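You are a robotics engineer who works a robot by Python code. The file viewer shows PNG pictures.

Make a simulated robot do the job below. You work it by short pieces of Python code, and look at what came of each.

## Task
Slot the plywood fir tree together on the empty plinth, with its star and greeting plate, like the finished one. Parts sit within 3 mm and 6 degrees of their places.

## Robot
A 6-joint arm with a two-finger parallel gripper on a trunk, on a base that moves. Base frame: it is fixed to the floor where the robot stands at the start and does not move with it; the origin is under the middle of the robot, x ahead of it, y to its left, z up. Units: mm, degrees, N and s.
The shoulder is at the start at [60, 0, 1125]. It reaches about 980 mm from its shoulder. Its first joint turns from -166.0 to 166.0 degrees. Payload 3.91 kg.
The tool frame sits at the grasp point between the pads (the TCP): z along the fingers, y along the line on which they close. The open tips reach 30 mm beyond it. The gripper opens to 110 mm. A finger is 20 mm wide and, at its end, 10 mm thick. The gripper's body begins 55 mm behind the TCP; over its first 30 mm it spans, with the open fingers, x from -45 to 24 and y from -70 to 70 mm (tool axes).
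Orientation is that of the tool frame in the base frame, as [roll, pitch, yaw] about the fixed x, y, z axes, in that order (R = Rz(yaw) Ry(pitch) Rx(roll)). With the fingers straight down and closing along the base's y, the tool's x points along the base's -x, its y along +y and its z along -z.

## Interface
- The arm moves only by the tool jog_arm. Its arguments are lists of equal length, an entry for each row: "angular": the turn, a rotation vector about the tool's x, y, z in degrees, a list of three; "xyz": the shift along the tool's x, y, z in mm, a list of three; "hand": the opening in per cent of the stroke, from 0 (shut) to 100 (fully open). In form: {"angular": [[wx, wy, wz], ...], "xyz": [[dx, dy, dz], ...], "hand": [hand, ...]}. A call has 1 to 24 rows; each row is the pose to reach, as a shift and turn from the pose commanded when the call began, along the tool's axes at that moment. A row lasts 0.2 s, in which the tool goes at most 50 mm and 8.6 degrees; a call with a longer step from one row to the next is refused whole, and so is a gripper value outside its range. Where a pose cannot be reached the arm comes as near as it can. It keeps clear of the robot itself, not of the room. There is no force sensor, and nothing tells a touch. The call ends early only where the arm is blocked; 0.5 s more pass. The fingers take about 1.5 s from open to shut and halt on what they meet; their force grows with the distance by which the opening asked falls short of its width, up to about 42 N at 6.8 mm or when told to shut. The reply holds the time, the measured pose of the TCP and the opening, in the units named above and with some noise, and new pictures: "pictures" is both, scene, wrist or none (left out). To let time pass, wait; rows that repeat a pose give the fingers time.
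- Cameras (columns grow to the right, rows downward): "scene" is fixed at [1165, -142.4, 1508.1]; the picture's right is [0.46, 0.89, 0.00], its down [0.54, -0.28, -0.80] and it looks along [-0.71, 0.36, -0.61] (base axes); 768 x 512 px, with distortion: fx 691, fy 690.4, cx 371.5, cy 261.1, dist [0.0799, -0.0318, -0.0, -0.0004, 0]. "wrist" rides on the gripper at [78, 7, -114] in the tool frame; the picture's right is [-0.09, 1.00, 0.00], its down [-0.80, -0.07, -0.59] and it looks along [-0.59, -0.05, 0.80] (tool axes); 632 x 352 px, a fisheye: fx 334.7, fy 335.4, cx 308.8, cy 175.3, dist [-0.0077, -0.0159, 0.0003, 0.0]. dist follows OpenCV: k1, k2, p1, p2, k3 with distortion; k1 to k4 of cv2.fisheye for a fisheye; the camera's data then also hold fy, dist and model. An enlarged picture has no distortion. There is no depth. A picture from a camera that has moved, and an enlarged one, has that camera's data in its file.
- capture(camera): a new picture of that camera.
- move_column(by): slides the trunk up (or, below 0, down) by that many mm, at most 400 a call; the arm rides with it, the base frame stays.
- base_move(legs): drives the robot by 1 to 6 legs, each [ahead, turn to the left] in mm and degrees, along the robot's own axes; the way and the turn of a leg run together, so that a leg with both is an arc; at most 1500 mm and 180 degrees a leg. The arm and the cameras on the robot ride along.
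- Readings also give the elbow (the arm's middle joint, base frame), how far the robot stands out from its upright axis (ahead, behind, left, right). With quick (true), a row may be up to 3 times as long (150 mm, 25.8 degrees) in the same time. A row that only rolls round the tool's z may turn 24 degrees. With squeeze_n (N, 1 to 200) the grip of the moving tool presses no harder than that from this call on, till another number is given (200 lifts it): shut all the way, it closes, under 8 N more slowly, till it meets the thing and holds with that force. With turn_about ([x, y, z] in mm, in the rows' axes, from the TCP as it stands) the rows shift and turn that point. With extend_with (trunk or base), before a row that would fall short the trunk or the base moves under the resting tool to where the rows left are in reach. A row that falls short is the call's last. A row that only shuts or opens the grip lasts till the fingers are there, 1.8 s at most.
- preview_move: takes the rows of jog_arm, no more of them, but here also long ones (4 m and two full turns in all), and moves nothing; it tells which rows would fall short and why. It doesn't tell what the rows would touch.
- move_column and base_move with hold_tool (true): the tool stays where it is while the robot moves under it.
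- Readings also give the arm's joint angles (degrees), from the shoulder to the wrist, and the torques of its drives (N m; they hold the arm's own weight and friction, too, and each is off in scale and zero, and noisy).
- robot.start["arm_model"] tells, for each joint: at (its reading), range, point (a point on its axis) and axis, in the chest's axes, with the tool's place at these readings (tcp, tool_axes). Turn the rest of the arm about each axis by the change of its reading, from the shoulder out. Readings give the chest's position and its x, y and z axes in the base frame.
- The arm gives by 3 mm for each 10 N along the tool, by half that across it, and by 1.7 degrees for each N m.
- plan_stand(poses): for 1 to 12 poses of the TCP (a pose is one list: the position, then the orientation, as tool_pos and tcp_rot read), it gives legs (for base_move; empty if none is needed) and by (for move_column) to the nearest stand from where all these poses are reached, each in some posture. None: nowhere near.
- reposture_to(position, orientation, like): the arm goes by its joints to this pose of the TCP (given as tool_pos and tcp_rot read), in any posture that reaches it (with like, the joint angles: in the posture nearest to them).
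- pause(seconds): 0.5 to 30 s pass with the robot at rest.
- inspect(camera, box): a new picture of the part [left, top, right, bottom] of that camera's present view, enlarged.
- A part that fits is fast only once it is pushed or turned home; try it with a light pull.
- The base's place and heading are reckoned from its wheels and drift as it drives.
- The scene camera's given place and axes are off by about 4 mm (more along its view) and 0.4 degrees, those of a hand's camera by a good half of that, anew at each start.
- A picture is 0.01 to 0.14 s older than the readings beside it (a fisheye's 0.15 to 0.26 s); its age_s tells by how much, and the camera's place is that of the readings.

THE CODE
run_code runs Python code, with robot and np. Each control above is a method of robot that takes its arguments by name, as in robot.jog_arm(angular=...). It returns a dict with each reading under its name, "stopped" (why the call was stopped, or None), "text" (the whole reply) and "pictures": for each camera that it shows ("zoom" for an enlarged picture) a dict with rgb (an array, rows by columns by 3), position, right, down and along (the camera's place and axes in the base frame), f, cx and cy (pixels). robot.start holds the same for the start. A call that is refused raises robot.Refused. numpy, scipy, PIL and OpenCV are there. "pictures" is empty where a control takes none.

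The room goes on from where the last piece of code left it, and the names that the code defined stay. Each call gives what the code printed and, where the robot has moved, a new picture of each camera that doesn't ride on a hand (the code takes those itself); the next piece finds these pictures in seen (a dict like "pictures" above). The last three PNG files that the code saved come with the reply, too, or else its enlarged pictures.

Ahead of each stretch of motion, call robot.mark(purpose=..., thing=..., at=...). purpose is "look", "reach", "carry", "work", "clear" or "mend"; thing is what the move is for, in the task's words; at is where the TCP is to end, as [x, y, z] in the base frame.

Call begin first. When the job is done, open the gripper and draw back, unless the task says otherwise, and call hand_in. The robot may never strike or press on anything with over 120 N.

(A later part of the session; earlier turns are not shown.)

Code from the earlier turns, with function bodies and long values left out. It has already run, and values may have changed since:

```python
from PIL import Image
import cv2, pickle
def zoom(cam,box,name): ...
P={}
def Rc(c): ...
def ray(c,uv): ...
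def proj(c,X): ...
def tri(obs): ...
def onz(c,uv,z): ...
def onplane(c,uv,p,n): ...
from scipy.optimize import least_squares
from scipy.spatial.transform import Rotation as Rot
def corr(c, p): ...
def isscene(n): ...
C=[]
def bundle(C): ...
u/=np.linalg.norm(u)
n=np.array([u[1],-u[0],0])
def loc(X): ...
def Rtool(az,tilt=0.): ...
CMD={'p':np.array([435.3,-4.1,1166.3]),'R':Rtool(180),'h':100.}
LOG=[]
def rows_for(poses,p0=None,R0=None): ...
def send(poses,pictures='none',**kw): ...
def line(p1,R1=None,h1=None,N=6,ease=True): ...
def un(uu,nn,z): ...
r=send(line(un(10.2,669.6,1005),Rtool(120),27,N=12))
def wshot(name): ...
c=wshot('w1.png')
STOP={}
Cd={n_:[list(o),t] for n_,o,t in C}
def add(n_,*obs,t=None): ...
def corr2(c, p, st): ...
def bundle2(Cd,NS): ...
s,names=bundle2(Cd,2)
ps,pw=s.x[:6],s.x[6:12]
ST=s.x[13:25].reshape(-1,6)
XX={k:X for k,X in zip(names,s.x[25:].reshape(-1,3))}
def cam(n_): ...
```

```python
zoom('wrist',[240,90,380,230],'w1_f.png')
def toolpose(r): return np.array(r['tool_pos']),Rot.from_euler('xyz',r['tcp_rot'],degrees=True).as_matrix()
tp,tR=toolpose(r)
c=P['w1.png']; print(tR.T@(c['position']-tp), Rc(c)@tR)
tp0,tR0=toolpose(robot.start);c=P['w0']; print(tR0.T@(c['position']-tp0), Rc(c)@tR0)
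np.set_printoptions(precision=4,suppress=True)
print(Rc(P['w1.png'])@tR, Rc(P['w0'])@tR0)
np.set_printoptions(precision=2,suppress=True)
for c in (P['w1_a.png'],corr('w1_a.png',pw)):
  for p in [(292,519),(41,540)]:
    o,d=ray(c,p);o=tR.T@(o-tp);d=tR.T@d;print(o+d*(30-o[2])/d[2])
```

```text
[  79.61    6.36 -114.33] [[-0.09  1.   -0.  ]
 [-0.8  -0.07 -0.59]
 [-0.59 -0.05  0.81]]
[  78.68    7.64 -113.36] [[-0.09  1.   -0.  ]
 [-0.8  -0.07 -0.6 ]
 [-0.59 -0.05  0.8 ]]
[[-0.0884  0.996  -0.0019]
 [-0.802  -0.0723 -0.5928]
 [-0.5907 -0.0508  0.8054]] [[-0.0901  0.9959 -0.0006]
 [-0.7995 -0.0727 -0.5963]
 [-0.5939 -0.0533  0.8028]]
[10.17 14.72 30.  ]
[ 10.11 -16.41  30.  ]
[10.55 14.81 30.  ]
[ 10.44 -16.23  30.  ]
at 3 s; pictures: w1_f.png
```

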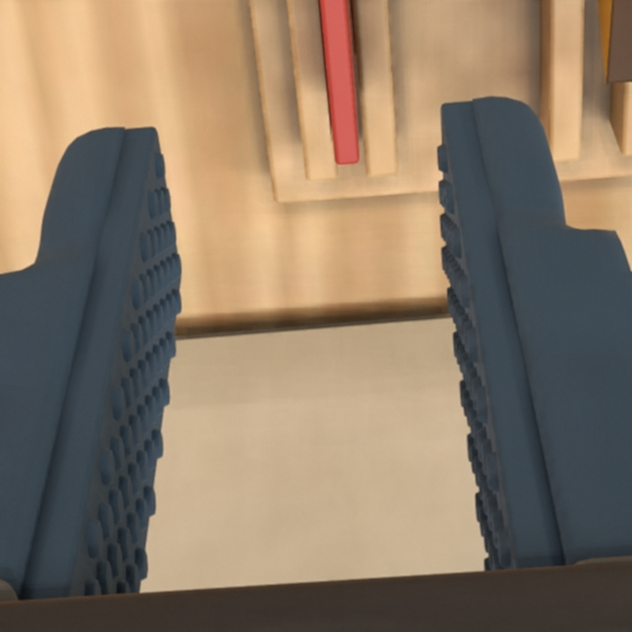

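```python
def ortho(R):
    U,_,Vt=np.linalg.svd(R);return U@Vt
RM=ortho(Rc(P['w0'])@Rtool(180)); TM=np.array([78,7,-114.])
def implied(c):
    Rt=ortho(Rc(c)).T@RM
    return np.array(c['position'])-Rt@TM,Rt
print(implied(P['w0'])[0])
p_,R_=implied(P['w1.png']);print(p_-CMD['p'],np.degrees(Rot.from_matrix(R_@CMD['R'].T).as_rotvec()))
am=robot.start['arm_model']
def fk(q,chest):
    p=np.array(am['tcp'],float);R=np.array(am['tool_axes'],float).T
    for i in range(6,-1,-1):
        ax=np.array(am['axis'][i],float)
        if np.linalg.norm(ax)==0: continue
        Q=Rot.from_rotvec(ax/np.linalg.norm(ax)*np.radians(q[i]-am['at'][i])).as_matrix()
        p=Q@(p-am['point'][i])+am['point'][i];R=Q@R
    return p+chest,R
p_,R_=fk(r['joint angles'],np.array([0,0,1125.]));print(p_-CMD['p'],np.degrees(Rot.from_matrix(R_@CMD['R'].T).as_rotvec()))
print(r['text'])
print(loc(p_),loc(np.array(r['tool_pos'])),loc(implied(P['w1.png'])[0]))
```

```text
[ 435.4   -3.2 1166.3]
[-2.03 -0.16 -0.88] [-0.14 -0.08 -0.1 ]
[-1.58 -0.72 -0.33] [-0.26 -0.05 -0.02]
time: 2.9
tool_pos: [573.7, 342.7, 1004.0]
tcp_rot: [-179.9, 0.3, 119.9]
grip_width: 29.5
joint angles: [-33.9, 42.1, 0.0, 83.9, -0.3, 54.1, 94.1]
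joint torques: [-0.57, -30.78, 0.63, -5.68, 0.2, -0.13, -0.07]
elbow: [306.2, 166.0, 1396.2]
joints allow a turn about the tool's z of: [70.0, -260.0]
trunk travel left (down, up): [-550.0, 60.0]
robot x, y, heading: [3.3, 0.3, -0.2]
stands out: [634.0, 260.0, 441.0, 263.0]
chest position: [0.2, -0.4, 1124.6]
chest axes: [[1.0, 0.0, 0.0], [0.0, 1.0, 0.0003], [0.0, -0.0003, 1.0]]
[  10.37  667.87 1004.67] [   9.19  668.2  1004.  ] [  11.08  667.77 1004.12]
at 3 s; pictures: none, as the robot has not moved
```

```python
def intool(name,pw_=None):
    # the same picture, with its camera expressed in the tool frame
    c=dict(P[name]); c['position']=TM.copy(); c['right'],c['down'],c['along']=RM
    return corr(c,pw if pw_ is None else pw_)
for nm,pts,zz in [('w1_a.png',[(292,519),(41,540)],30),('w1_f.png',[(442,104),(156,127)],30),('w1_a.png',[(162,147),(185,146),(199,571),(218,570)],1004.3-910.2)]:
    c=intool(nm); Q=np.array([onz(c,p,zz) for p in pts]); print(Q,Q.mean(0))
c=intool('w1_f.png')
Q=np.array([onplane(c,p,[10,0,0],[1,0,0]) for p in [(442,104),(156,127),(508,568),(74,594)]]);print(Q)
```

```text
[[  8.68  15.18  30.  ]
 [  8.53 -15.83  30.  ]] [ 8.61 -0.32 30.  ]
[[  8.7   15.19  30.  ]
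 [  8.67 -15.82  30.  ]] [ 8.68 -0.32 30.  ]
[[ 39.51   1.52  94.1 ]
 [ 39.35   4.94  94.1 ]
 [-31.34   1.64  94.1 ]
 [-31.43   5.1   94.1 ]] [ 4.02  3.3  94.1 ]
[[ 10.    15.04  27.32]
 [ 10.   -15.38  27.26]
 [ 10.    14.34 -42.83]
 [ 10.   -14.99 -42.71]]
at 3 s; pictures: none, as the robot has not moved
```

```python
c=cam('s_fin2.png');b=onz(c,(180,239),886.3);b2=onz(c,(301,181),886.3);d=b2-b;d/=np.linalg.norm(d);nn=np.array([d[1],-d[0],0])
print('finished plate',b,b2,onplane(c,(197,171),b,nn),onplane(c,(318,116),b,nn))
c=cam('s_pl.png');print('plinth side',[onplane(c,p,XX['cornerL'],XX['cornerR']-XX['cornerL']) for p in [(31,278),(39,313),(41,321),(42,328)]])
r=send(line(un(13.8,672.6,924),None,24,N=4))
c=wshot('w2.png');STOP['w2.png']=2
print(loc(np.array(r['tool_pos'])),loc(implied(c)[0]))
zoom('wrist',[240,40,390,230],'w2_a.png');STOP['w2_a.png']=2
```

```text
finished plate [312.41 970.1  886.3 ] [ 299.27 1040.24  886.3 ] [312.69 968.64 911.14] [ 299.59 1038.55  910.5 ]
plinth side [array([655.88, -80.3 , 885.56]), array([655.9 , -80.29, 869.8 ]), array([655.99, -80.26, 866.23]), array([655.67, -80.38, 862.7 ])]
t 4.2 stopped None cmd [575.2  348.89 924.  ] meas-cmd [-2.1  -0.29  0.1 ] drot [-0.17 -0.1  -0.1 ] grip 27.4
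  q [-34.2, 49.1, 0.0, 84.7, -0.3, 46.2, 94.4] tau [-0.78, -33.68, 1.26, -4.81, 0.1, -0.2, -0.02] chest [0.3, -0.2, 1124.6]
[ 14.6  670.64 924.1 ] [ 14.45 671.39 923.24]
at 4 s; pictures: scene, w2.png, w2_a.png
```

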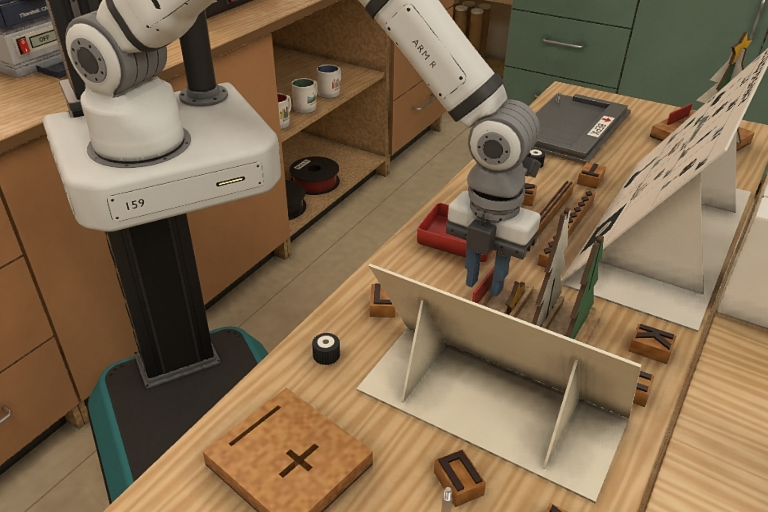

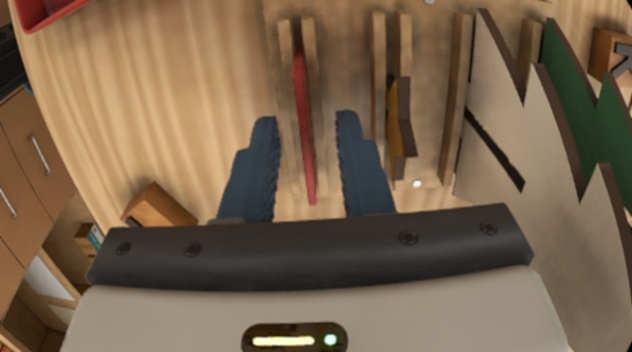

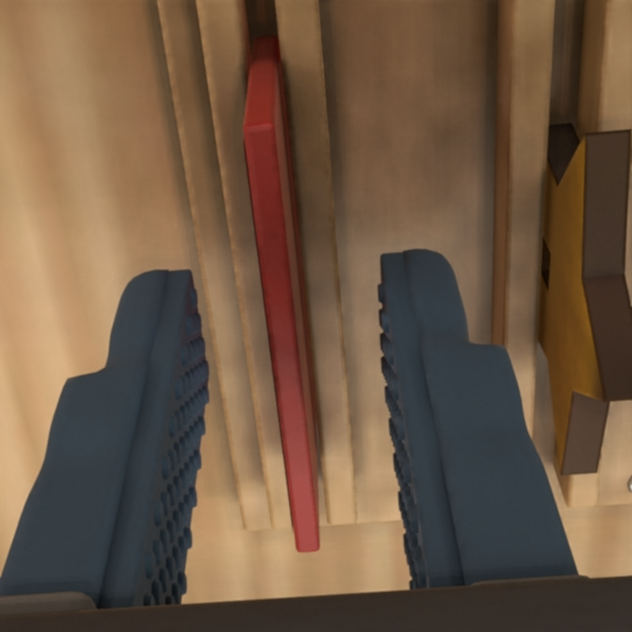

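```python
c=intool('w2_a.png')
Q=np.array([onz(c,p,923.6-910.2) for p in [(244,128),(275,125),(297,551),(319,550)]]); print(Q,Q.mean(0))
Q=np.array([onz(c,p,30) for p in [(381,255),(191,270)]]); print(Q,Q.mean(0))
zoom('scene',[450,240,555,320],'s2_a.png');
```

```text
[[ 35.08  -2.9   13.4 ]
 [ 35.12   0.92  13.4 ]
 [-34.57  -2.31  13.4 ]
 [-34.66   1.26  13.4 ]] [ 0.25 -0.76 13.4 ]
[[  8.55  14.02  30.  ]
 [  8.56 -14.68  30.  ]] [ 8.56 -0.33 30.  ]
at 4 s; pictures: s2_a.png
```

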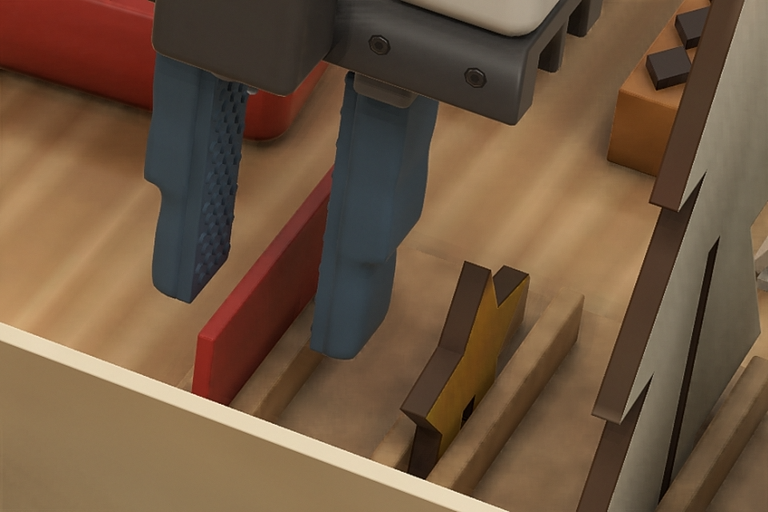

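```python
from scipy.interpolate import PchipInterpolator
def path(wps,N,R1=None,h1=None,rot_span=(0,1),h_span=(0,1),tilt=None):
    p0,R0,h0=CMD['p'],CMD['R'],CMD['h']
    R1=R0 if R1 is None else R1; h1=h0 if h1 is None else h1
    W=np.array([p0]+[np.array(w,float) for w in wps]); d=np.r_[0,np.cumsum(np.linalg.norm(np.diff(W,axis=0),axis=1))]
    sp=PchipInterpolator(d/d[-1],W); rv=Rot.from_matrix(R0.T@R1).as_rotvec(); out=[]
    sm=lambda t:(lambda t:0.4*t+0.6*(3*t*t-2*t**3))(np.clip(t,0,1))
    for i in range(1,N+1):
        s=sm(i/N)
        a=sm((s-rot_span[0])/(rot_span[1]-rot_span[0])); b=np.clip((s-h_span[0])/(h_span[1]-h_span[0]),0,1)
        R=R0@Rot.from_rotvec(rv*a).as_matrix()
        if tilt is not None: R=tilt(s)@R
        out.append((sp(s),R,h0+(h1-h0)*b))
    return out
def steps(poses):
    q=[(CMD['p'],CMD['R'],0)]+poses
    return max(np.linalg.norm(b[0]-a[0]) for a,b in zip(q,q[1:])),max(np.degrees(Rot.from_matrix(a[1].T@b[1]).magnitude()) for a,b in zip(q,q[1:]))
def shot(i):
    c=wshot(f'w{i}.png');STOP[f'w{i}.png']=i;RD[i]=(LOG[-1][2],c);return c
RD={0:(robot.start,P['w0']),1:(LOG[0][2],P['w1.png']),2:(LOG[1][2],P['w2.png'])}
def wz(i,box,tag):
    nm=f'w{i}_{tag}.png';zoom('wrist',box,nm);STOP[nm]=i
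def sz(i,box,tag):
    nm=f's{i}_{tag}.png';zoom('scene',box,nm);STOP[nm]=i
r=send([(CMD['p'],CMD['R'],0)])
print(r['grip_width'])
if 0.3<r['grip_width']<6:
    SL=np.mean([XX[k] for k in('slot1','slot2','slot3','slot4')],0)
    robot.mark(purpose='carry',thing='greeting plate',at=[float(SL[0]),float(SL[1]),924.5])
    po=path([un(13.8,672.4,965),un(0,615,1012),un(-110,555,1028),un(-260,552,1012),[SL[0]+1.6,SL[1],955]],18,Rtool(110.8),rot_span=(.2,.9))
    print(steps(po)); print(np.array([loc(p[0]) for p in po]))
shot(3);wz(3,[240,40,390,230],'a')
```

```text
t 5.0 stopped None cmd [575.2  348.89 924.  ] meas-cmd [-1.7   0.11 -0.3 ] drot [-0.17 -0.1  -0.1 ] grip 2.9
  q [-34.2, 49.2, 0.0, 84.6, -0.3, 46.2, 94.4] tau [-0.46, -33.22, 0.84, -4.83, 0.01, -0.16, -0.07] chest [0.4, -0.0, 1124.5]
2.9
(np.float64(38.258654461019404), np.float64(1.2260858586081624))
[[  13.8   672.58  939.04]
 [  13.8   672.47  957.41]
 [  13.8   668.    975.87]
 [  12.14  644.34  995.4 ]
 [   3.23  617.74 1010.38]
 [ -18.11  604.69 1017.38]
 [ -47.8   588.21 1023.02]
 [ -81.28  570.08 1026.79]
 [-112.98  553.55 1027.99]
 [-146.    545.35 1026.75]
 [-182.17  545.27 1023.72]
 [-217.73  548.72 1019.34]
 [-249.46  551.66 1014.11]
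 [-275.7   552.14 1006.84]
 [-297.94  552.53  993.8 ]
 [-316.28  553.04  978.89]
 [-330.65  553.58  965.33]
 [-340.92  554.05  955.  ]]
at 5 s; pictures: scene, w3.png, w3_a.png
```

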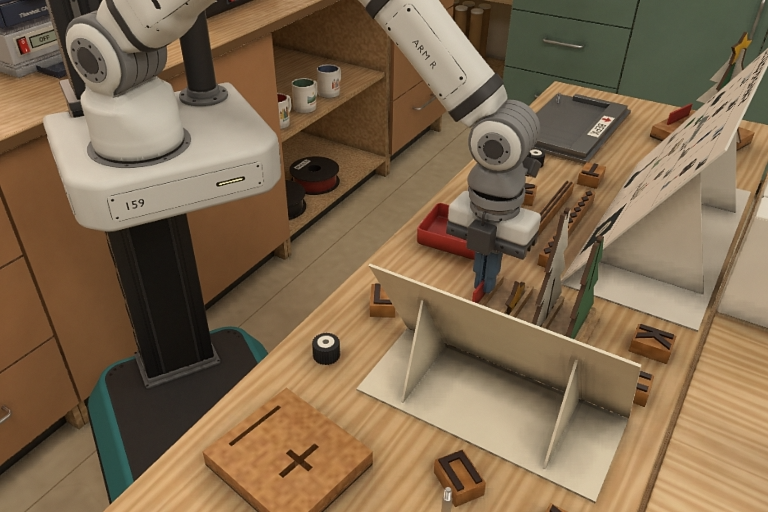

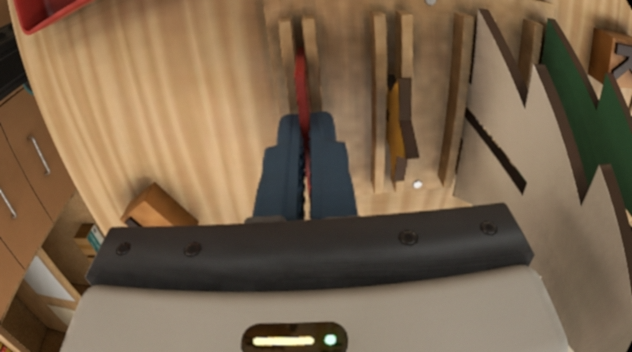

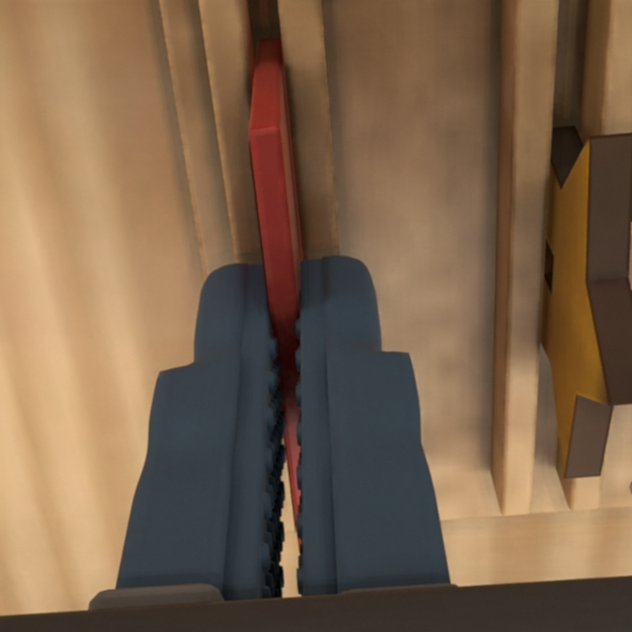

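```python
r=send(po)
shot(4);wz(4,[215,0,405,150],'a');sz(4,[195,360,345,490],'a')
```

```text
t 9.1 stopped None cmd [650.3 -17.5 955. ] meas-cmd [ 0.2  1.3 -1. ] drot [-0.24  0.34  0.2 ] grip 2.9
  q [1.5, 43.0, 0.0, 91.5, -0.3, 45.7, 67.7] tau [-0.75, -31.94, 0.88, -4.73, -0.07, -0.19, -0.03] chest [0.3, -0.0, 1124.6]
at 9 s; pictures: scene, w4.png, w4_a.png, s4_a.png
```

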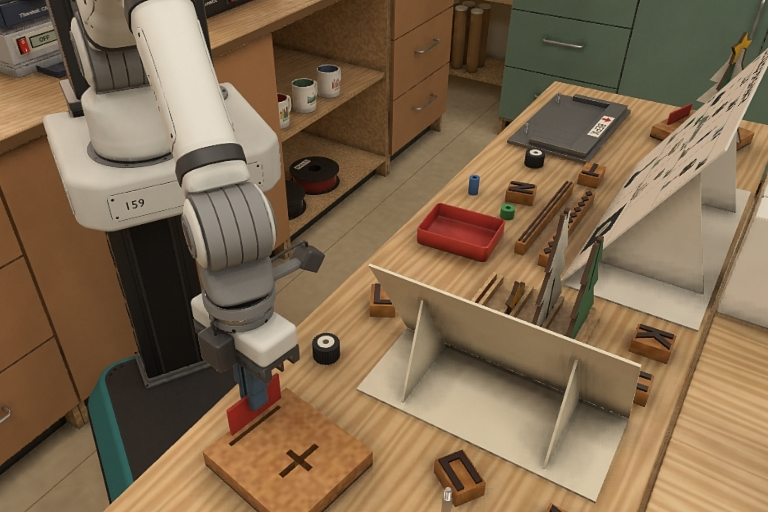

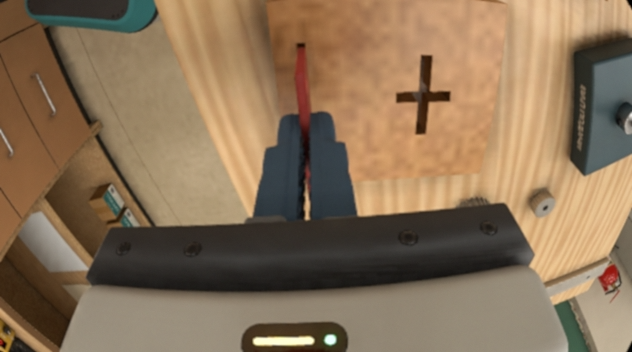

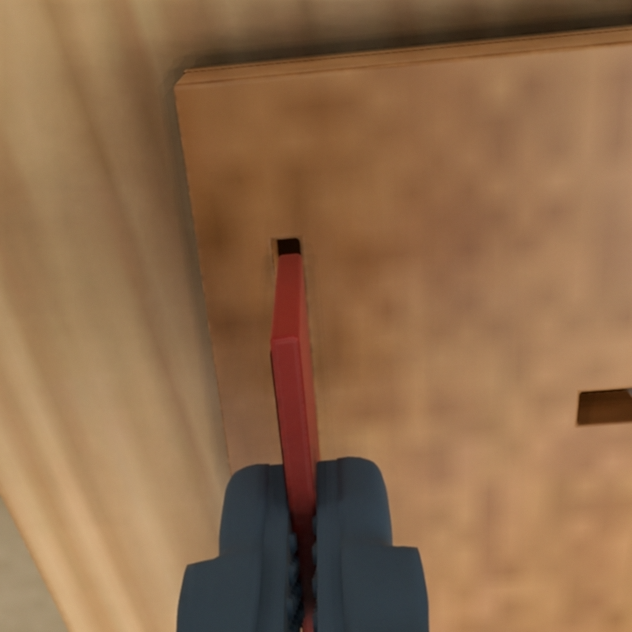

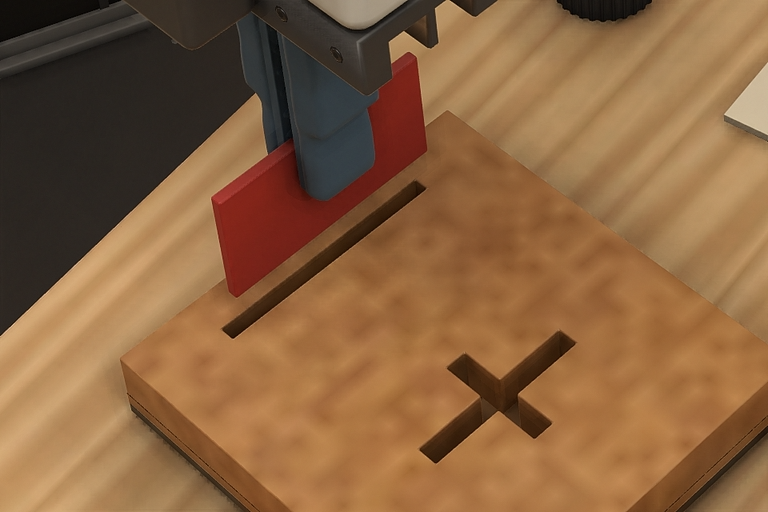

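```python
wz(4,[265,25,335,95],'c');wz(4,[365,35,485,155],'b');sz(4,[208,368,328,448],'b')
```

```text
at 9 s; pictures: w4_c.png, w4_b.png, s4_b.png
```

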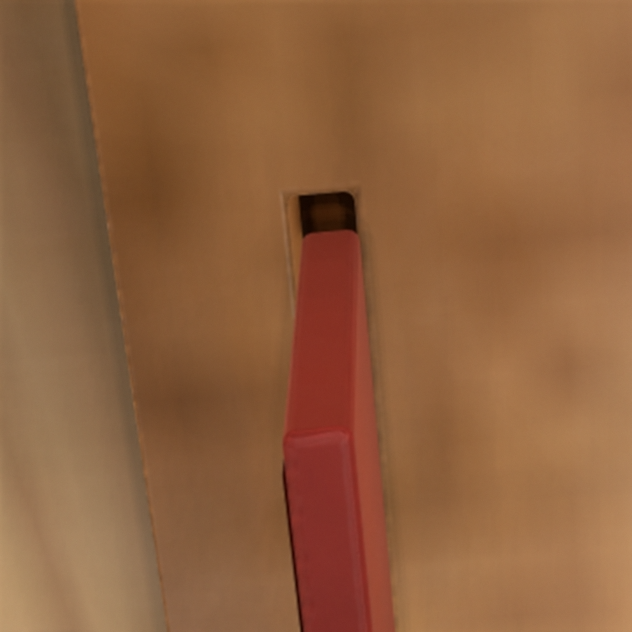

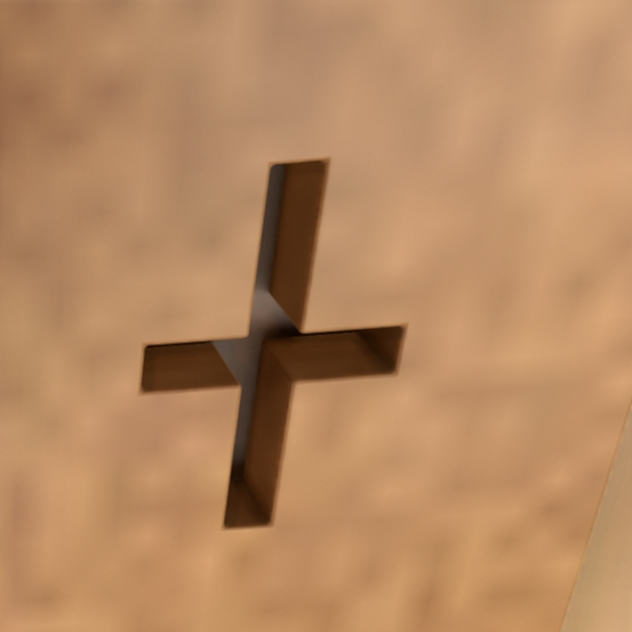

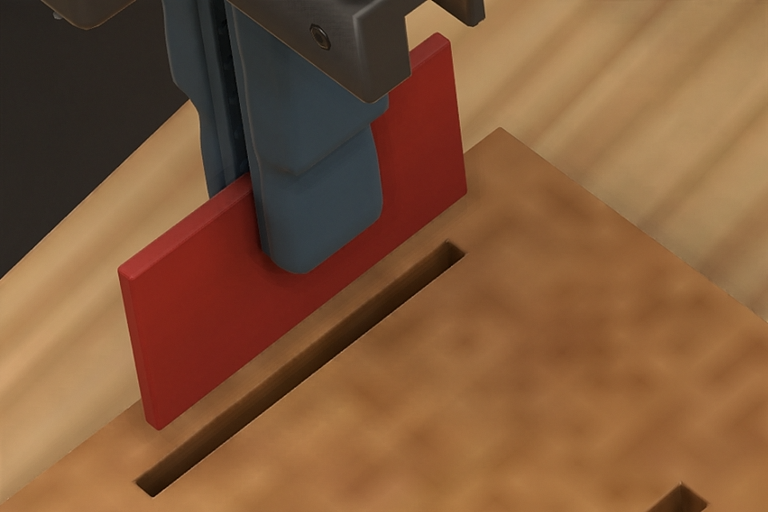

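```python
src=r'''
from scipy.ndimage import map_coordinates, gaussian_filter
PAR={}   # name -> [value, prior mean, sigma]
def par(name,val,sig):
    val=np.atleast_1d(np.array(val,float)); PAR[name]=[val.copy(),val.copy(),np.ones_like(val)*np.array(sig,float)]
def V(): return {k:v[0] for k,v in PAR.items()}
def rv(d): return Rot.from_rotvec(np.radians(d)).as_matrix()
def Rz(a): return rv([0,0,a])
# local part frame: x = width, y = thickness, z = up
def outline(kind,v):
    if kind=='plate':
        w,h,t=v['shP']; H=[(w,0),(w,h)]
    elif kind=='green':
        a3,b2,z2,a2,b1,z1,a1,t=v['shT']; tw,tl,ch,at,zt,mo,mz,sw,sz_=v['shG']
        H=[(tw-ch,-tl),(tw,-tl+2*ch),(tw,0),(a3,0),(b2,z2),(a2,z2),(b1,z1),(a1,z1),(at,zt),(mo,zt),(sw,zt-mz),(sw,sz_)]
    elif kind=='white':
        a3,b2,z2,a2,b1,z1,a1,t=v['shT']; sw,sz_,mo,mz,tw,tl,ch,ak,zk,at,zt,nm,nz,nw,nb=v['shW']
        H=[(sw,sz_),(sw,-tl+mz),(mo,-tl),(tw-ch,-tl),(tw,-tl+2*ch),(tw,0),(a3,0),(b2,z2),(a2,z2),(b1,z1),(a1,z1),(ak,zk),(at,zt),(nm,zt),(nw,zt-nz),(nw,nb)]
    elif kind=='star':
        R,r,nw,nz,t=v['shS']; s=lambda q,a:(q*np.sin(np.radians(a)),q*np.cos(np.radians(a)))
        b=np.array(s(R,144)); i=np.array([0,-r]); m=i+(b-i)*nw/b[0]
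        H=[(nw,nz),tuple(m),s(R,144),s(r,108),s(R,72),s(r,36),(0,R)]
        return np.array(H+[(-a,z) for a,z in H[-2::-1]]),t
    return np.array(H+[(-a,z) for a,z in H[::-1]]),t
def geom(kind,v):
    if kind=='plinth':
        hx,y0,y1,py,pl,pw_,gl,gw,wl,ww=v['shB']
        loops=[[(-hx,y0),(hx,y0),(hx,y1),(-hx,y1)],[(-pl,py-pw_),(pl,py-pw_),(pl,py+pw_),(-pl,py+pw_)],
               [(-gl,-gw),(-ww,-gw),(-ww,-wl),(ww,-wl),(ww,-gw),(gl,-gw),(gl,gw),(ww,gw),(ww,wl),(-ww,wl),(-ww,gw),(-gl,gw)]]
        X=[];E=[]
        for L in loops:
            k=len(X);X+=[(a,b,0) for a,b in L];E+=[(k+i,k+(i+1)%len(L)) for i in range(len(L))]
        return np.array(X,float),np.array(E)
    O,t=outline(kind,v);m=len(O)
    X=np.r_[np.c_[O[:,0],np.full(m,-t/2),O[:,1]],np.c_[O[:,0],np.full(m,t/2),O[:,1]]]
    E=[(i,(i+1)%m) for i in range(m)]+[(m+i,m+(i+1)%m) for i in range(m)]+[(i,m+i) for i in range(m)]
    return X,np.array(E)
TOOL0={};GRIP={};STATE={}
def addstop(i,state):
    r_,c=RD[i];p1,R1=toolpose(r_);p2,R2=implied(c)
    TOOL0[i]=((p1+p2)/2,ortho(R1+R2));GRIP[i]=r_['grip_width'];STATE[i]=dict(state)
    par(f't{i}',np.zeros(6),[.55,.55,.55,.09,.09,.09])
def tool(i,v):
    p,R=TOOL0[i];d=v[f't{i}'];return p+d[:3],rv(d[3:])@R
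FLIP=np.diag([1.,-1,-1])
def pose(key,i,v):
    d=v[key]
    if key.startswith('h'):
        p,R=tool(i,v);return p+R@d[:3],R@FLIP@Rz(d[5])@rv([d[3],d[4],0])
    return d[:3],Rz(d[5])@rv([d[3],d[4],0])
SR=ortho(Rc(P['s0']));SP=np.array(P['s0']['position'],float)
def camv(nm,v):
    c=dict(P[nm])
    if isscene(nm): p,R,d=SP,SR,v['ps']
    else:
        tp,tR=tool(STOP[nm],v);p,R,d=tp+tR@TM,RM@tR.T,v['pw']
    c['position']=p+R.T@d[:3];c['right'],c['down'],c['along']=rv(d[3:]).T@R
    return c
def occl(i,v):
    fs=[]
    for kind,key in STATE[i].items():
        p,R=pose(key,i,v)
        if kind=='plinth':
            fs.append(lambda X,p=p,R=R:(lambda L:(abs(L[...,0])<62)&(L[...,1]>-45)&(L[...,1]<90)&(L[...,2]<-0.15)&(L[...,2]>-25))((X-p)@R));continue
        O,t=outline(kind,v);M=np.zeros((2400,1400),np.uint8);cv2.fillPoly(M,[np.round((O+[70,40])*10).astype(np.int32)],1);M=cv2.erode(M,np.ones((3,3),np.uint8))
        def f(X,p=p,R=R,M=M,t=t):
            L=(X-p)@R;a=np.clip(np.round((L[...,0]+70)*10).astype(int),0,1399);z=np.clip(np.round((L[...,2]+40)*10).astype(int),0,2399)
            return (abs(L[...,1])<t/2-.03)&(M[z,a]>0)
        fs.append(f)
    tp,tR=tool(i,v);w=GRIP[i]/2
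    def g(X):
        L=(X-tp)@tR;x,y,z=L[...,0],abs(L[...,1]),L[...,2]
        return ((abs(x)<12)&(y>w-.5)&(((z<31.5)&(z>-60)&(y<w+12))|((z<10)&(z>-60)&(y<w+17))))|((x>-26)&(x<26)&(y<72)&(z<-53)&(z>-95))|((x>-47)&(x<0)&(y<24)&(z<-50)&(z>-115))|((x>-26)&(x<26)&(y<68)&(z<-53)&(z>-125))
    fs.append(g)
    def rack(X):
        uu,nn,z=X@u,X@n,X[...,2]
        rails=(abs(uu-13.5)<56)&(z<886.5)&(nn>660)&(nn<816)&(abs((nn-670.6+22.4)%44.8-22.4)<10)
        board=(nn>600)&(nn<906)&(z<1046)&(abs(uu-(-79-(z-862)*104/175))<6)
        return rails|board
    fs.append(rack)
    return fs
EO={};PO=[]
def measure(nm,v,rad=6,kinds=None,step=7,thr=2.2):
    i=STOP[nm];c=camv(nm,v);img=gaussian_filter(P[nm]['rgb'].astype(float),(0.9,0.9,0));Hh,Ww=img.shape[:2];fs=occl(i,v);out=[]
    allv=[]
    for kind,key in STATE[i].items():
        X,E=geom(kind,v);p,R=pose(key,i,v);X=X@R.T+p
        dep=(X-c['position'])@c['along']
        for e,(a,b) in enumerate(E):
            if min(dep[a],dep[b])<20: continue
            A,B=proj(c,X[[a,b]]);L=np.linalg.norm(B-A)
            if L<9: continue
            m=int(min(max(1,(L-8)//step),150));ts=(4+(L-8)*(np.arange(m)+.5)/m)/L
            S=X[a]+ts[:,None]*(X[b]-X[a]);q=proj(c,S)
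            ok=(q[:,0]>rad+5)&(q[:,0]<Ww-rad-5)&(q[:,1]>rad+5)&(q[:,1]<Hh-rad-5)
            if not ok.any(): continue
            S,q=S[ok],q[ok];D=c['position']-S;D/=np.linalg.norm(D,axis=1)[:,None]
            Y=S[:,None]+D[:,None]*np.r_[np.arange(.4,12,.3),np.arange(12,100,.8),np.arange(100,260,1.5)][None,:,None]
            if not isscene(nm): Y=np.where((np.linalg.norm(Y-S[:,None],axis=2)<np.linalg.norm(c['position']-S,axis=1)[:,None]-5)[...,None],Y,1e4)
            hid=np.zeros(len(S),bool)
            for f in fs: hid|=f(Y).any(1)
            q=q[~hid]
            if len(q): allv.append((kind,key,e,q,(B-A)/L))
    for j,(kind,key,e,q,T) in enumerate(allv):
        if kinds and kind not in kinds: continue
        N=np.array([-T[1],T[0]]);ss=np.arange(-rad-1,rad+1.01,.5);tt=np.arange(-3,3.1,1.)
        G=q[:,None,None]+ss[None,:,None,None]*N+tt[None,None,:,None]*T
        I=np.stack([map_coordinates(img[...,k],[G[...,1],G[...,0]],order=1,mode='nearest').mean(2) for k in range(3)],-1)
        g=np.linalg.norm(I[:,2:]-I[:,:-2],axis=2);s2=ss[1:-1];pts=[]
        for k in range(len(q)):
            gg=g[k];pk=[m for m in range(1,len(gg)-1) if gg[m]>=gg[m-1] and gg[m]>gg[m+1] and gg[m]>thr]
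            if not pk: continue
            m=max(pk,key=lambda m:gg[m]*np.exp(-.5*(s2[m]/(.6*rad))**2))
            pts.append(q[k]+N*(s2[m]+.25*(gg[m-1]-gg[m+1])/(gg[m-1]-2*gg[m]+gg[m+1])))
        if len(pts)>=max(1,.4*len(q)): out.append((kind,key,e,np.array(pts)))
    EO[nm]=out
def resid(v,names,rep=False):
    res=[];gc={}
    for nm in names:
        c=camv(nm,v);i=STOP[nm];Q={};rr=[]
        def q_(kind,key):
            if key not in Q:
                if kind not in gc: gc[kind]=geom(kind,v)
                p,R=pose(key,i,v);Q[key]=proj(c,gc[kind][0]@R.T+p)
            return Q[key]
        for kind,key,e,pts in EO.get(nm,[]):
            q=q_(kind,key);a,b=gc[kind][1][e];T=q[b]-q[a];T/=np.hypot(*T);d=(pts-q[a])@np.array([-T[1],T[0]])
            rr.append(d);res.append((d,min(1,np.sqrt(5/len(d)))))
        for pn,kind,key,vi,uv in PO:
            if pn==nm: res.append(((q_(kind,key)[vi]-uv)/2.,1.))
        if rep and rr: d=np.concatenate(rr);print(nm,len(d),'med',round(np.median(abs(d)),2),'p90',round(np.percentile(abs(d),90),2))
    return np.concatenate([d for d,w in res]),np.concatenate([np.full(len(d),w) for d,w in res])
def solve(names,free,it=5,sig=.7):
    global COV
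    free=[k for k in free if k in PAR];sizes=np.cumsum([0]+[len(PAR[k][0]) for k in free])
    x=np.concatenate([PAR[k][0] for k in free]);m=np.concatenate([PAR[k][1] for k in free]);sg=np.concatenate([PAR[k][2] for k in free])
    def vv(x):
        v=V()
        for k,a,b in zip(free,sizes,sizes[1:]): v[k]=x[a:b]
        return v
    for _ in range(it):
        blocks=[]
        for nm in names:
            if not EO.get(nm) and not any(p[0]==nm for p in PO): continue
            r0,w=resid(vv(x),[nm]);J=np.zeros((len(r0),len(x)));i=STOP[nm]
            for k,a,b in zip(free,sizes,sizes[1:]):
                if k[0]=='t' and k!=f't{i}': continue
                if k[0] in 'hr' and k not in STATE[i].values(): continue
                for j in range(a,b):
                    x2=x.copy();x2[j]+=1e-3;J[:,j]=(resid(vv(x2),[nm])[0]-r0)/1e-3
            blocks.append((r0,w,J))
        r0,w,J=[np.concatenate([b[k] for b in blocks]) for k in range(3)];dx=np.zeros(len(x))
        for k in range(8):
            e=r0+J@dx;W=w*w/sig**2/(1+(e/max(1.,np.median(abs(e))*2))**2)
            A=J.T@(J*W[:,None])+np.diag(1/sg**2);dx=-np.linalg.solve(A,J.T@(W*r0)+(x-m)/sg**2)
        x=x+dx
        if abs(dx).max()<.01: break
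    sd=np.sqrt(np.diag(np.linalg.inv(A)));COV={}
    for k,a,b in zip(free,sizes,sizes[1:]): PAR[k][0]=x[a:b].copy();COV[k]=sd[a:b]
def overlay(nm,out='ov.png',hidden=False):
    v=V();c=camv(nm,v);i=STOP[nm];im=np.ascontiguousarray(P[nm]['rgb'].copy())
    for kind,key in STATE[i].items():
        X,E=geom(kind,v);p,R=pose(key,i,v);X=X@R.T+p;q=proj(c,X);dep=(X-c['position'])@c['along'];vis={e for k,_,e,_ in EO.get(nm,[]) if k==kind}
        for e,(a,b) in enumerate(E):
            if (hidden or e in vis) and min(dep[a],dep[b])>20: cv2.line(im,tuple(np.round(q[a]*16).astype(int).tolist()),tuple(np.round(q[b]*16).astype(int).tolist()),(0,255,255),1,cv2.LINE_AA,4)
    for k,_,e,pts in EO.get(nm,[]):
        for p in pts: cv2.circle(im,(int(round(p[0])),int(round(p[1]))),1,(255,0,255),-1)
    Image.fromarray(im).save(out)
def rel(ka,kb,i):
    v=V();pa,Ra=pose(ka,i,v);pb,Rb=pose(kb,i,v)
    return Rb.T@(pa-pb),np.degrees(Rot.from_matrix(Rb.T@Ra).as_rotvec())
'''
open('fit.py','w').write(src);exec(src)
par('ps',np.zeros(6),[2.5,2.5,4,.25,.25,.25]);PAR['ps'][0]=ps.copy()
par('pw',np.zeros(6),[1.5,1.5,2.2,.17,.17,.17]);PAR['pw'][0]=pw.copy()
# part frames: x along +u, y = z cross x (toward the robot), z up
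par('shB',[61.3,-40,82,70.3,36.5,2.4,26.5,3.35,17.4,3.4],3)
par('rB',[715.6,7.8,886.3,0,0,110.8],[5,5,5,.02,.02,2])
par('shP',[35.4,40,3.8],[2,3,.5])
par('shT',[57,28.3,49,46,18.3,93.5,33.4,5.7],[2,2,2,2,2,2,2,.5])
par('shG',[26,15.5,.8,10,138,4.4,2,3.3,63],[1,1.5,.5,2,3,1,1.5,.5,3])
par('shW',[3.3,63,4.4,2,17,15.5,.8,12,137,10,164,4.9,3,3.4,154],[.5,3,1,1.5,1,1.5,.5,2,4,2,3,1,2,.5,3])
par('shS',[29.6,16.3,3.4,-6.7,5.7],[1.5,1.5,.6,2,.5])
sg=[5,5,5,1.5,.5,1.5]
par('rP',[*un(13.7,670.6,870.2),0,0,120.06],sg)
par('rS',[*un(13.9,715.3,895.1),0,0,120.06],sg)
par('rW',[*un(14,759.8,888.2),0,0,120.06],sg)
par('rG',[*un(14,804.8,888.2),0,0,120.06],sg)
par('hP',[.25,-.3,53.4,0,0,0],[2,1,2,1,1,1])
st0=dict(plinth='rB',plate='rP',star='rS',white='rW',green='rG')
for i in (0,1,2): addstop(i,st0)
st1=dict(st0,plate='hP')
for i in (3,4): addstop(i,st1)
for k in P:
    if isscene(k) and k not in STOP: STOP[k]={'s1':1,'s2':2}.get(k[:2],0)
names=['s_pl.png','w_pl.png','s_r1.png','w_r1.png','w_r2.png','w1_a.png','w1_b.png','s1_a.png','w2_a.png','s2_a.png','w3_a.png','w4_a.png','w4_b.png','w4_c.png','s4_a.png','s4_b.png']
v=V();X,E=geom('plinth',v);p,R=pose('rB',0,v);print((X@R.T+p)[:8]);print([XX[k] for k in('cornerL','cornerR','slot1')])
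overlay('s4_a.png','ov1.png',True);overlay('w4_b.png','ov2.png',True);overlay('s1_a.png','ov3.png',True)
```

```text
[[774.76 -35.3  886.3 ]
 [731.22  79.31 886.3 ]
 [617.18  35.99 886.3 ]
 [660.71 -78.62 886.3 ]
 [665.09 -50.43 886.3 ]
 [639.16  17.81 886.3 ]
 [634.68  16.1  886.3 ]
 [660.6  -52.14 886.3 ]]
[array([655.95, -80.28, 886.22]), array([612.25,  34.25, 886.26]), array([659.29, -52.27, 886.29])]
at 9 s; pictures: ov1.png, ov2.png, ov3.png
```

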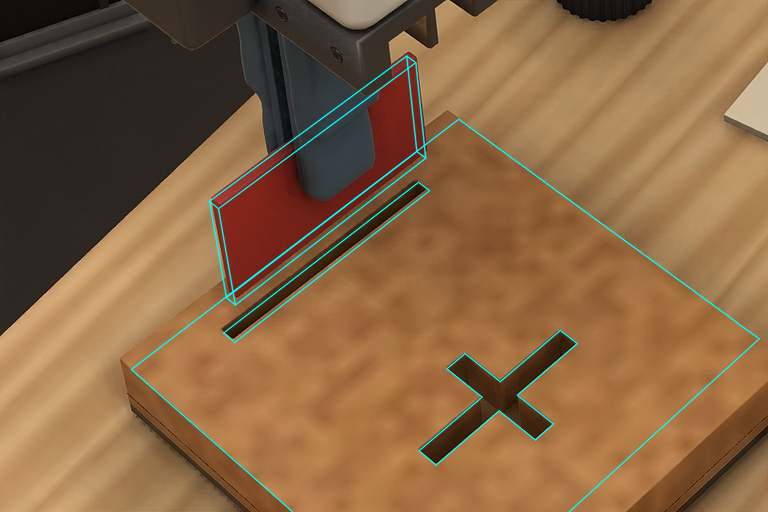

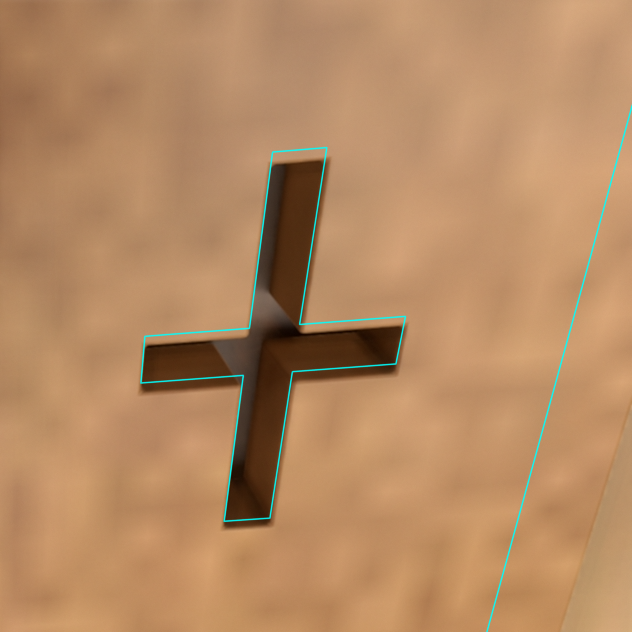

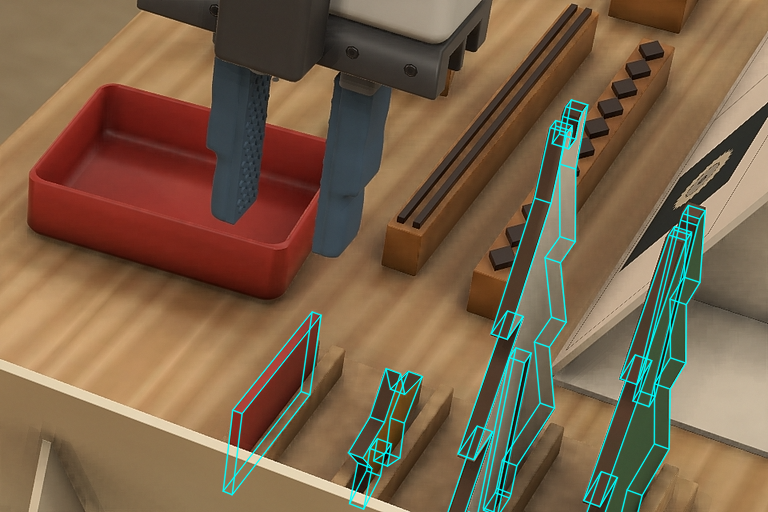

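```python
v=V();p,R=pose('rB',0,v)
print([(onz(camv('s_pl.png',v),q,886.3)-p)@R for q in [(689,280),(353,32),(31,278),(131,247),(141,257)]])
y0=((onz(camv('s_pl.png',v),(689,280),886.3)-p)@R)[1]
par('shB',[61.3,y0,87.1,71.2,36.5,2.4,26.5,3.35,17.4,3.4],3)
PO+= [('w4_b.png','plinth','rB',8+6,(270,163)),('w4_b.png','plinth','rB',8+5,(329,158)),('w4_b.png','plinth','rB',8+11,(223,529)),('w4_b.png','plinth','rB',8+0,(272,526)),
      ('w4_a.png','plinth','rB',2,(175,88)),('s4_b.png','plate','hP',2-0,(0,0))][:5]
import time;t0=time.time()
solve(names,['t4'])
for rad in (9,6,4):
    for nm in names: measure(nm,V(),rad)
    if rad==6: PO.clear()
    solve(names,list(PAR),it=3)
    print(time.time()-t0)
resid(V(),names,True)
for k in PAR: print(k,PAR[k][0],COV[k])
overlay('s4_b.png','ov1.png');overlay('w4_c.png','ov2.png');overlay('w_r2.png','ov3.png')
```

```text
[array([ 60.91, -51.69,   0.  ]), array([61.54, 87.  ,  0.  ]), array([-61.44,  86.58,   0.  ]), array([-35.94,  74.05,   0.  ]), array([-36.28,  69.21,   0.  ])]
17.099204301834106
29.895849227905273
40.942628622055054
s_pl.png 344 med 0.15 p90 0.5
w_pl.png 235 med 0.15 p90 0.47
s_r1.png 453 med 0.16 p90 0.42
w_r1.png 359 med 0.14 p90 0.58
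w_r2.png 623 med 0.21 p90 0.47
w1_a.png 262 med 0.23 p90 2.66
w1_b.png 271 med 0.22 p90 0.81
s1_a.png 452 med 0.18 p90 0.51
w2_a.png 228 med 0.39 p90 1.59
s2_a.png 394 med 0.23 p90 0.72
w3_a.png 156 med 0.21 p90 0.91
w4_a.png 219 med 0.44 p90 1.8
w4_b.png 193 med 0.19 p90 1.32
w4_c.png 250 med 0.45 p90 1.34
s4_a.png 347 med 0.18 p90 0.52
s4_b.png 329 med 0.34 p90 1.09
ps [ 3.43 -1.42 -3.8   0.07  0.24  0.12] [1.05 1.2  1.27 0.05 0.07 0.06]
pw [ 0.34 -0.97 -0.19 -0.17  0.04 -0.18] [0.62 0.83 1.01 0.07 0.07 0.07]
shB [ 61.56 -51.72  87.64  71.7   36.49   2.54  26.58   3.5   17.53   3.54] [0.09 0.09 0.14 0.11 0.06 0.02 0.05 0.02 0.04 0.02]
rB [716.81   6.87 885.33   0.    -0.01 110.86] [0.57 0.54 1.11 0.02 0.02 0.08]
shP [35.66 39.03  3.87] [0.06 0.12 0.02]
shT [57.86 27.98 50.07 46.87 18.06 94.91 33.98  5.97] [0.15 0.09 0.23 0.09 0.1  0.25 0.09 0.03]
shG [ 26.    15.5    0.8   11.83 139.86   5.03   1.36   3.56  66.16] [1.   1.5  0.5  0.1  0.29 0.13 0.15 0.05 0.52]
shW [  3.29  64.1    4.4    2.    17.    15.5    0.8   12.15 139.84   9.92
 165.92   5.12   1.3    3.38 155.99] [0.05 0.28 1.   1.5  1.   1.5  0.5  0.12 0.46 0.08 0.31 0.14 0.15 0.06
 0.32]
shS [29.88 16.    3.4  -7.2   5.96] [0.05 0.04 0.6  0.14 0.02]
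rP [573.98 347.9  870.14  -0.11  -0.01 120.4 ] [0.66 0.7  1.13 0.15 0.13 0.08]
rS [612.58 370.66 893.82  -0.01   0.02 120.43] [0.66 0.7  1.11 0.09 0.08 0.08]
rW [651.31 393.44 885.55  -0.1   -0.02 120.44] [0.68 0.72 1.13 0.05 0.06 0.08]
rG [689.89 416.22 885.64  -0.06  -0.03 120.49] [0.7  0.74 1.13 0.06 0.07 0.09]
hP [-0.29 -0.04 52.63 -0.01 -0.39  0.02] [0.63 0.55 1.09 0.07 0.08 0.1 ]
t0 [-0.39  0.07 -0.18 -0.04  0.03 -0.1 ] [0.48 0.5  0.4  0.06 0.06 0.05]
t1 [-0.26 -0.01 -0.08 -0.1   0.03  0.15] [0.31 0.3  0.28 0.06 0.07 0.05]
t2 [ 0.76 -0.03  0.34 -0.    0.    0.02] [0.3  0.3  0.3  0.08 0.07 0.05]
t3 [-0.12 -0.46  0.01 -0.   -0.03 -0.01] [0.31 0.31 0.32 0.08 0.08 0.06]
t4 [-0.12  0.28 -0.1   0.03 -0.06 -0.01] [0.43 0.45 0.34 0.07 0.07 0.05]
at 9 s; pictures: ov1.png, ov2.png, ov3.png
```

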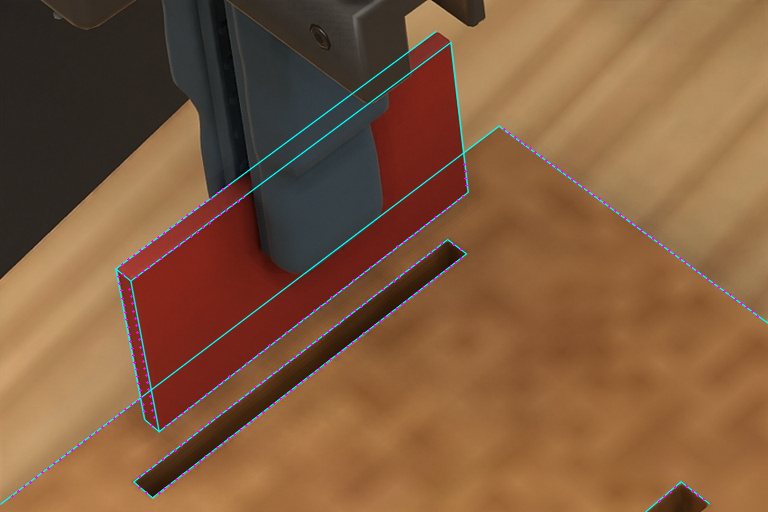

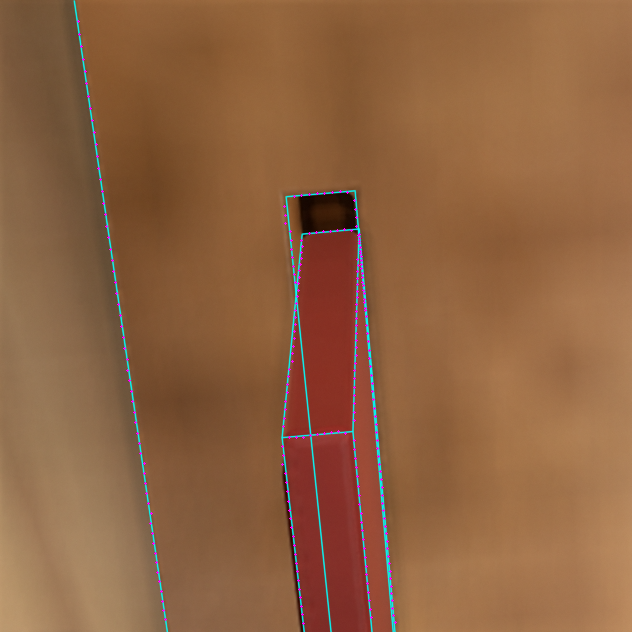

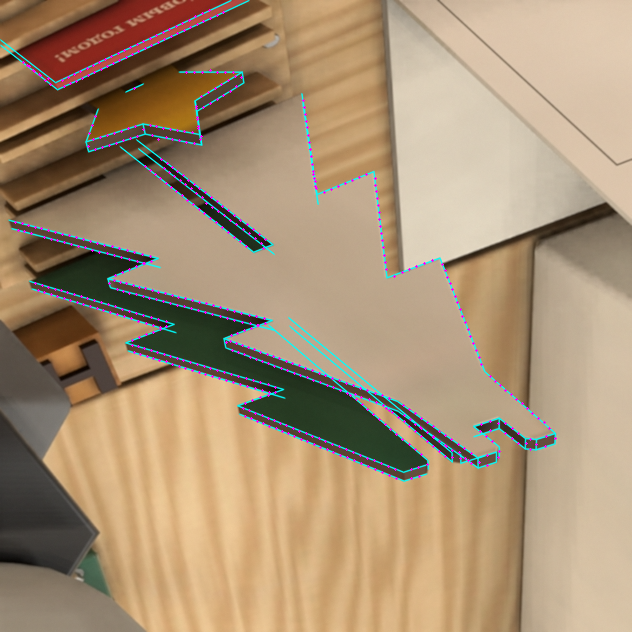

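```python
t_,a_=rel('hP','rB',4);print(t_-[0,PAR['shB'][0][3],0],a_)
v=V()
for i,k in [(1,0),(2,1),(3,2),(4,3)]:
    p,R=tool(i,v);print(i,p-LOG[k][0],np.degrees(Rot.from_matrix(R@LOG[k][1].T).as_rotvec()))
```

```text
[ 2.3  -1.36 15.66] [ 0.31 -0.27  0.15]
1 [-1.63 -0.88 -1.02] [-0.32 -0.04  0.05]
2 [-0.98 -0.2   0.01] [-0.21 -0.08 -0.04]
3 [-1.45 -0.22 -0.68] [-0.21 -0.11 -0.07]
4 [ 0.14  1.95 -1.38] [-0.22  0.26  0.19]
at 9 s; pictures: none, as the robot has not moved
```

```python
def aim(key,i,goal,ref='rB',yaw=0,rot=True):
    v=V();pa,Ra=pose(key,i,v);pb,Rb=pose(ref,i,v);tp,tR=tool(i,v)
    pg=pb+Rb@np.array(goal,float);Rg=Rb@Rz(yaw);D=Rg@Ra.T if rot else np.eye(3)
    tp2=pg+D@(tp-pa)
    return CMD['p']+(tp2-tp),D@CMD['R']
def track(i,state,nms,free,rads=(10,6,4),kinds=None,prev=None):
    addstop(i,state)
    if prev is not None:
        # start from the last stop's fitted pose plus the commanded change
        p0,R0=tool(prev[0],V());c0,c1=LOG[prev[1]],LOG[-1]
        p=p0+c1[0]-c0[0];R=c1[1]@c0[1].T@R0
        PAR[f't{i}'][0]=np.r_[p-TOOL0[i][0],np.degrees(Rot.from_matrix(R@TOOL0[i][1].T).as_rotvec())]
    for rad in rads:
        for nm in nms: measure(nm,V(),rad,kinds)
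        solve(nms,[f't{i}']+free,it=3)
    resid(V(),nms,True)
    p,R=tool(i,V());print('tool-cmd',p-CMD['p'],np.degrees(Rot.from_matrix(R@CMD['R'].T).as_rotvec()),'vs readings',PAR[f't{i}'][0])
py=PAR['shB'][0][3]
p1,R1=aim('hP',4,[0,py,2.0]);print(p1-CMD['p'])
r=send(line(p1,R1,N=2))
shot(5);wz(5,[265,25,335,95],'c');wz(5,[365,35,495,165],'b');sz(5,[208,378,328,458],'b')
track(5,st1,['w5_c.png','w5_b.png','s5_b.png'],[],prev=(4,-2))
t_,a_=rel('hP','rB',5);print(t_-[0,py,0],a_)
overlay('s5_b.png','ov1.png');overlay('w5_c.png','ov2.png')
```

```text
[ -0.81  -2.51 -13.66]
t 9.8 stopped None cmd [649.49 -20.   941.34] meas-cmd [-0.89  0.1  -0.94] drot [ 0.   -0.09 -0.15] grip 2.9
  q [1.9, 43.8, 0.0, 92.5, 0.0, 43.2, 67.6] tau [-0.99, -31.37, 1.37, -5.2, 0.02, -0.17, -0.05] chest [0.6, -0.1, 1124.5]
w5_c.png 272 med 0.49 p90 1.97
w5_b.png 197 med 0.45 p90 1.62
s5_b.png 310 med 0.5 p90 5.14
tool-cmd [-0.16  1.08 -0.19] [ 0.14 -0.35  0.12] vs readings [ 0.32  1.02  0.85  0.08 -0.27  0.28]
[-0.6  -0.04  3.2 ] [-0.69 -0.11 -0.07]
at 10 s; pictures: scene, s5_b.png, ov1.png, ov2.png
```

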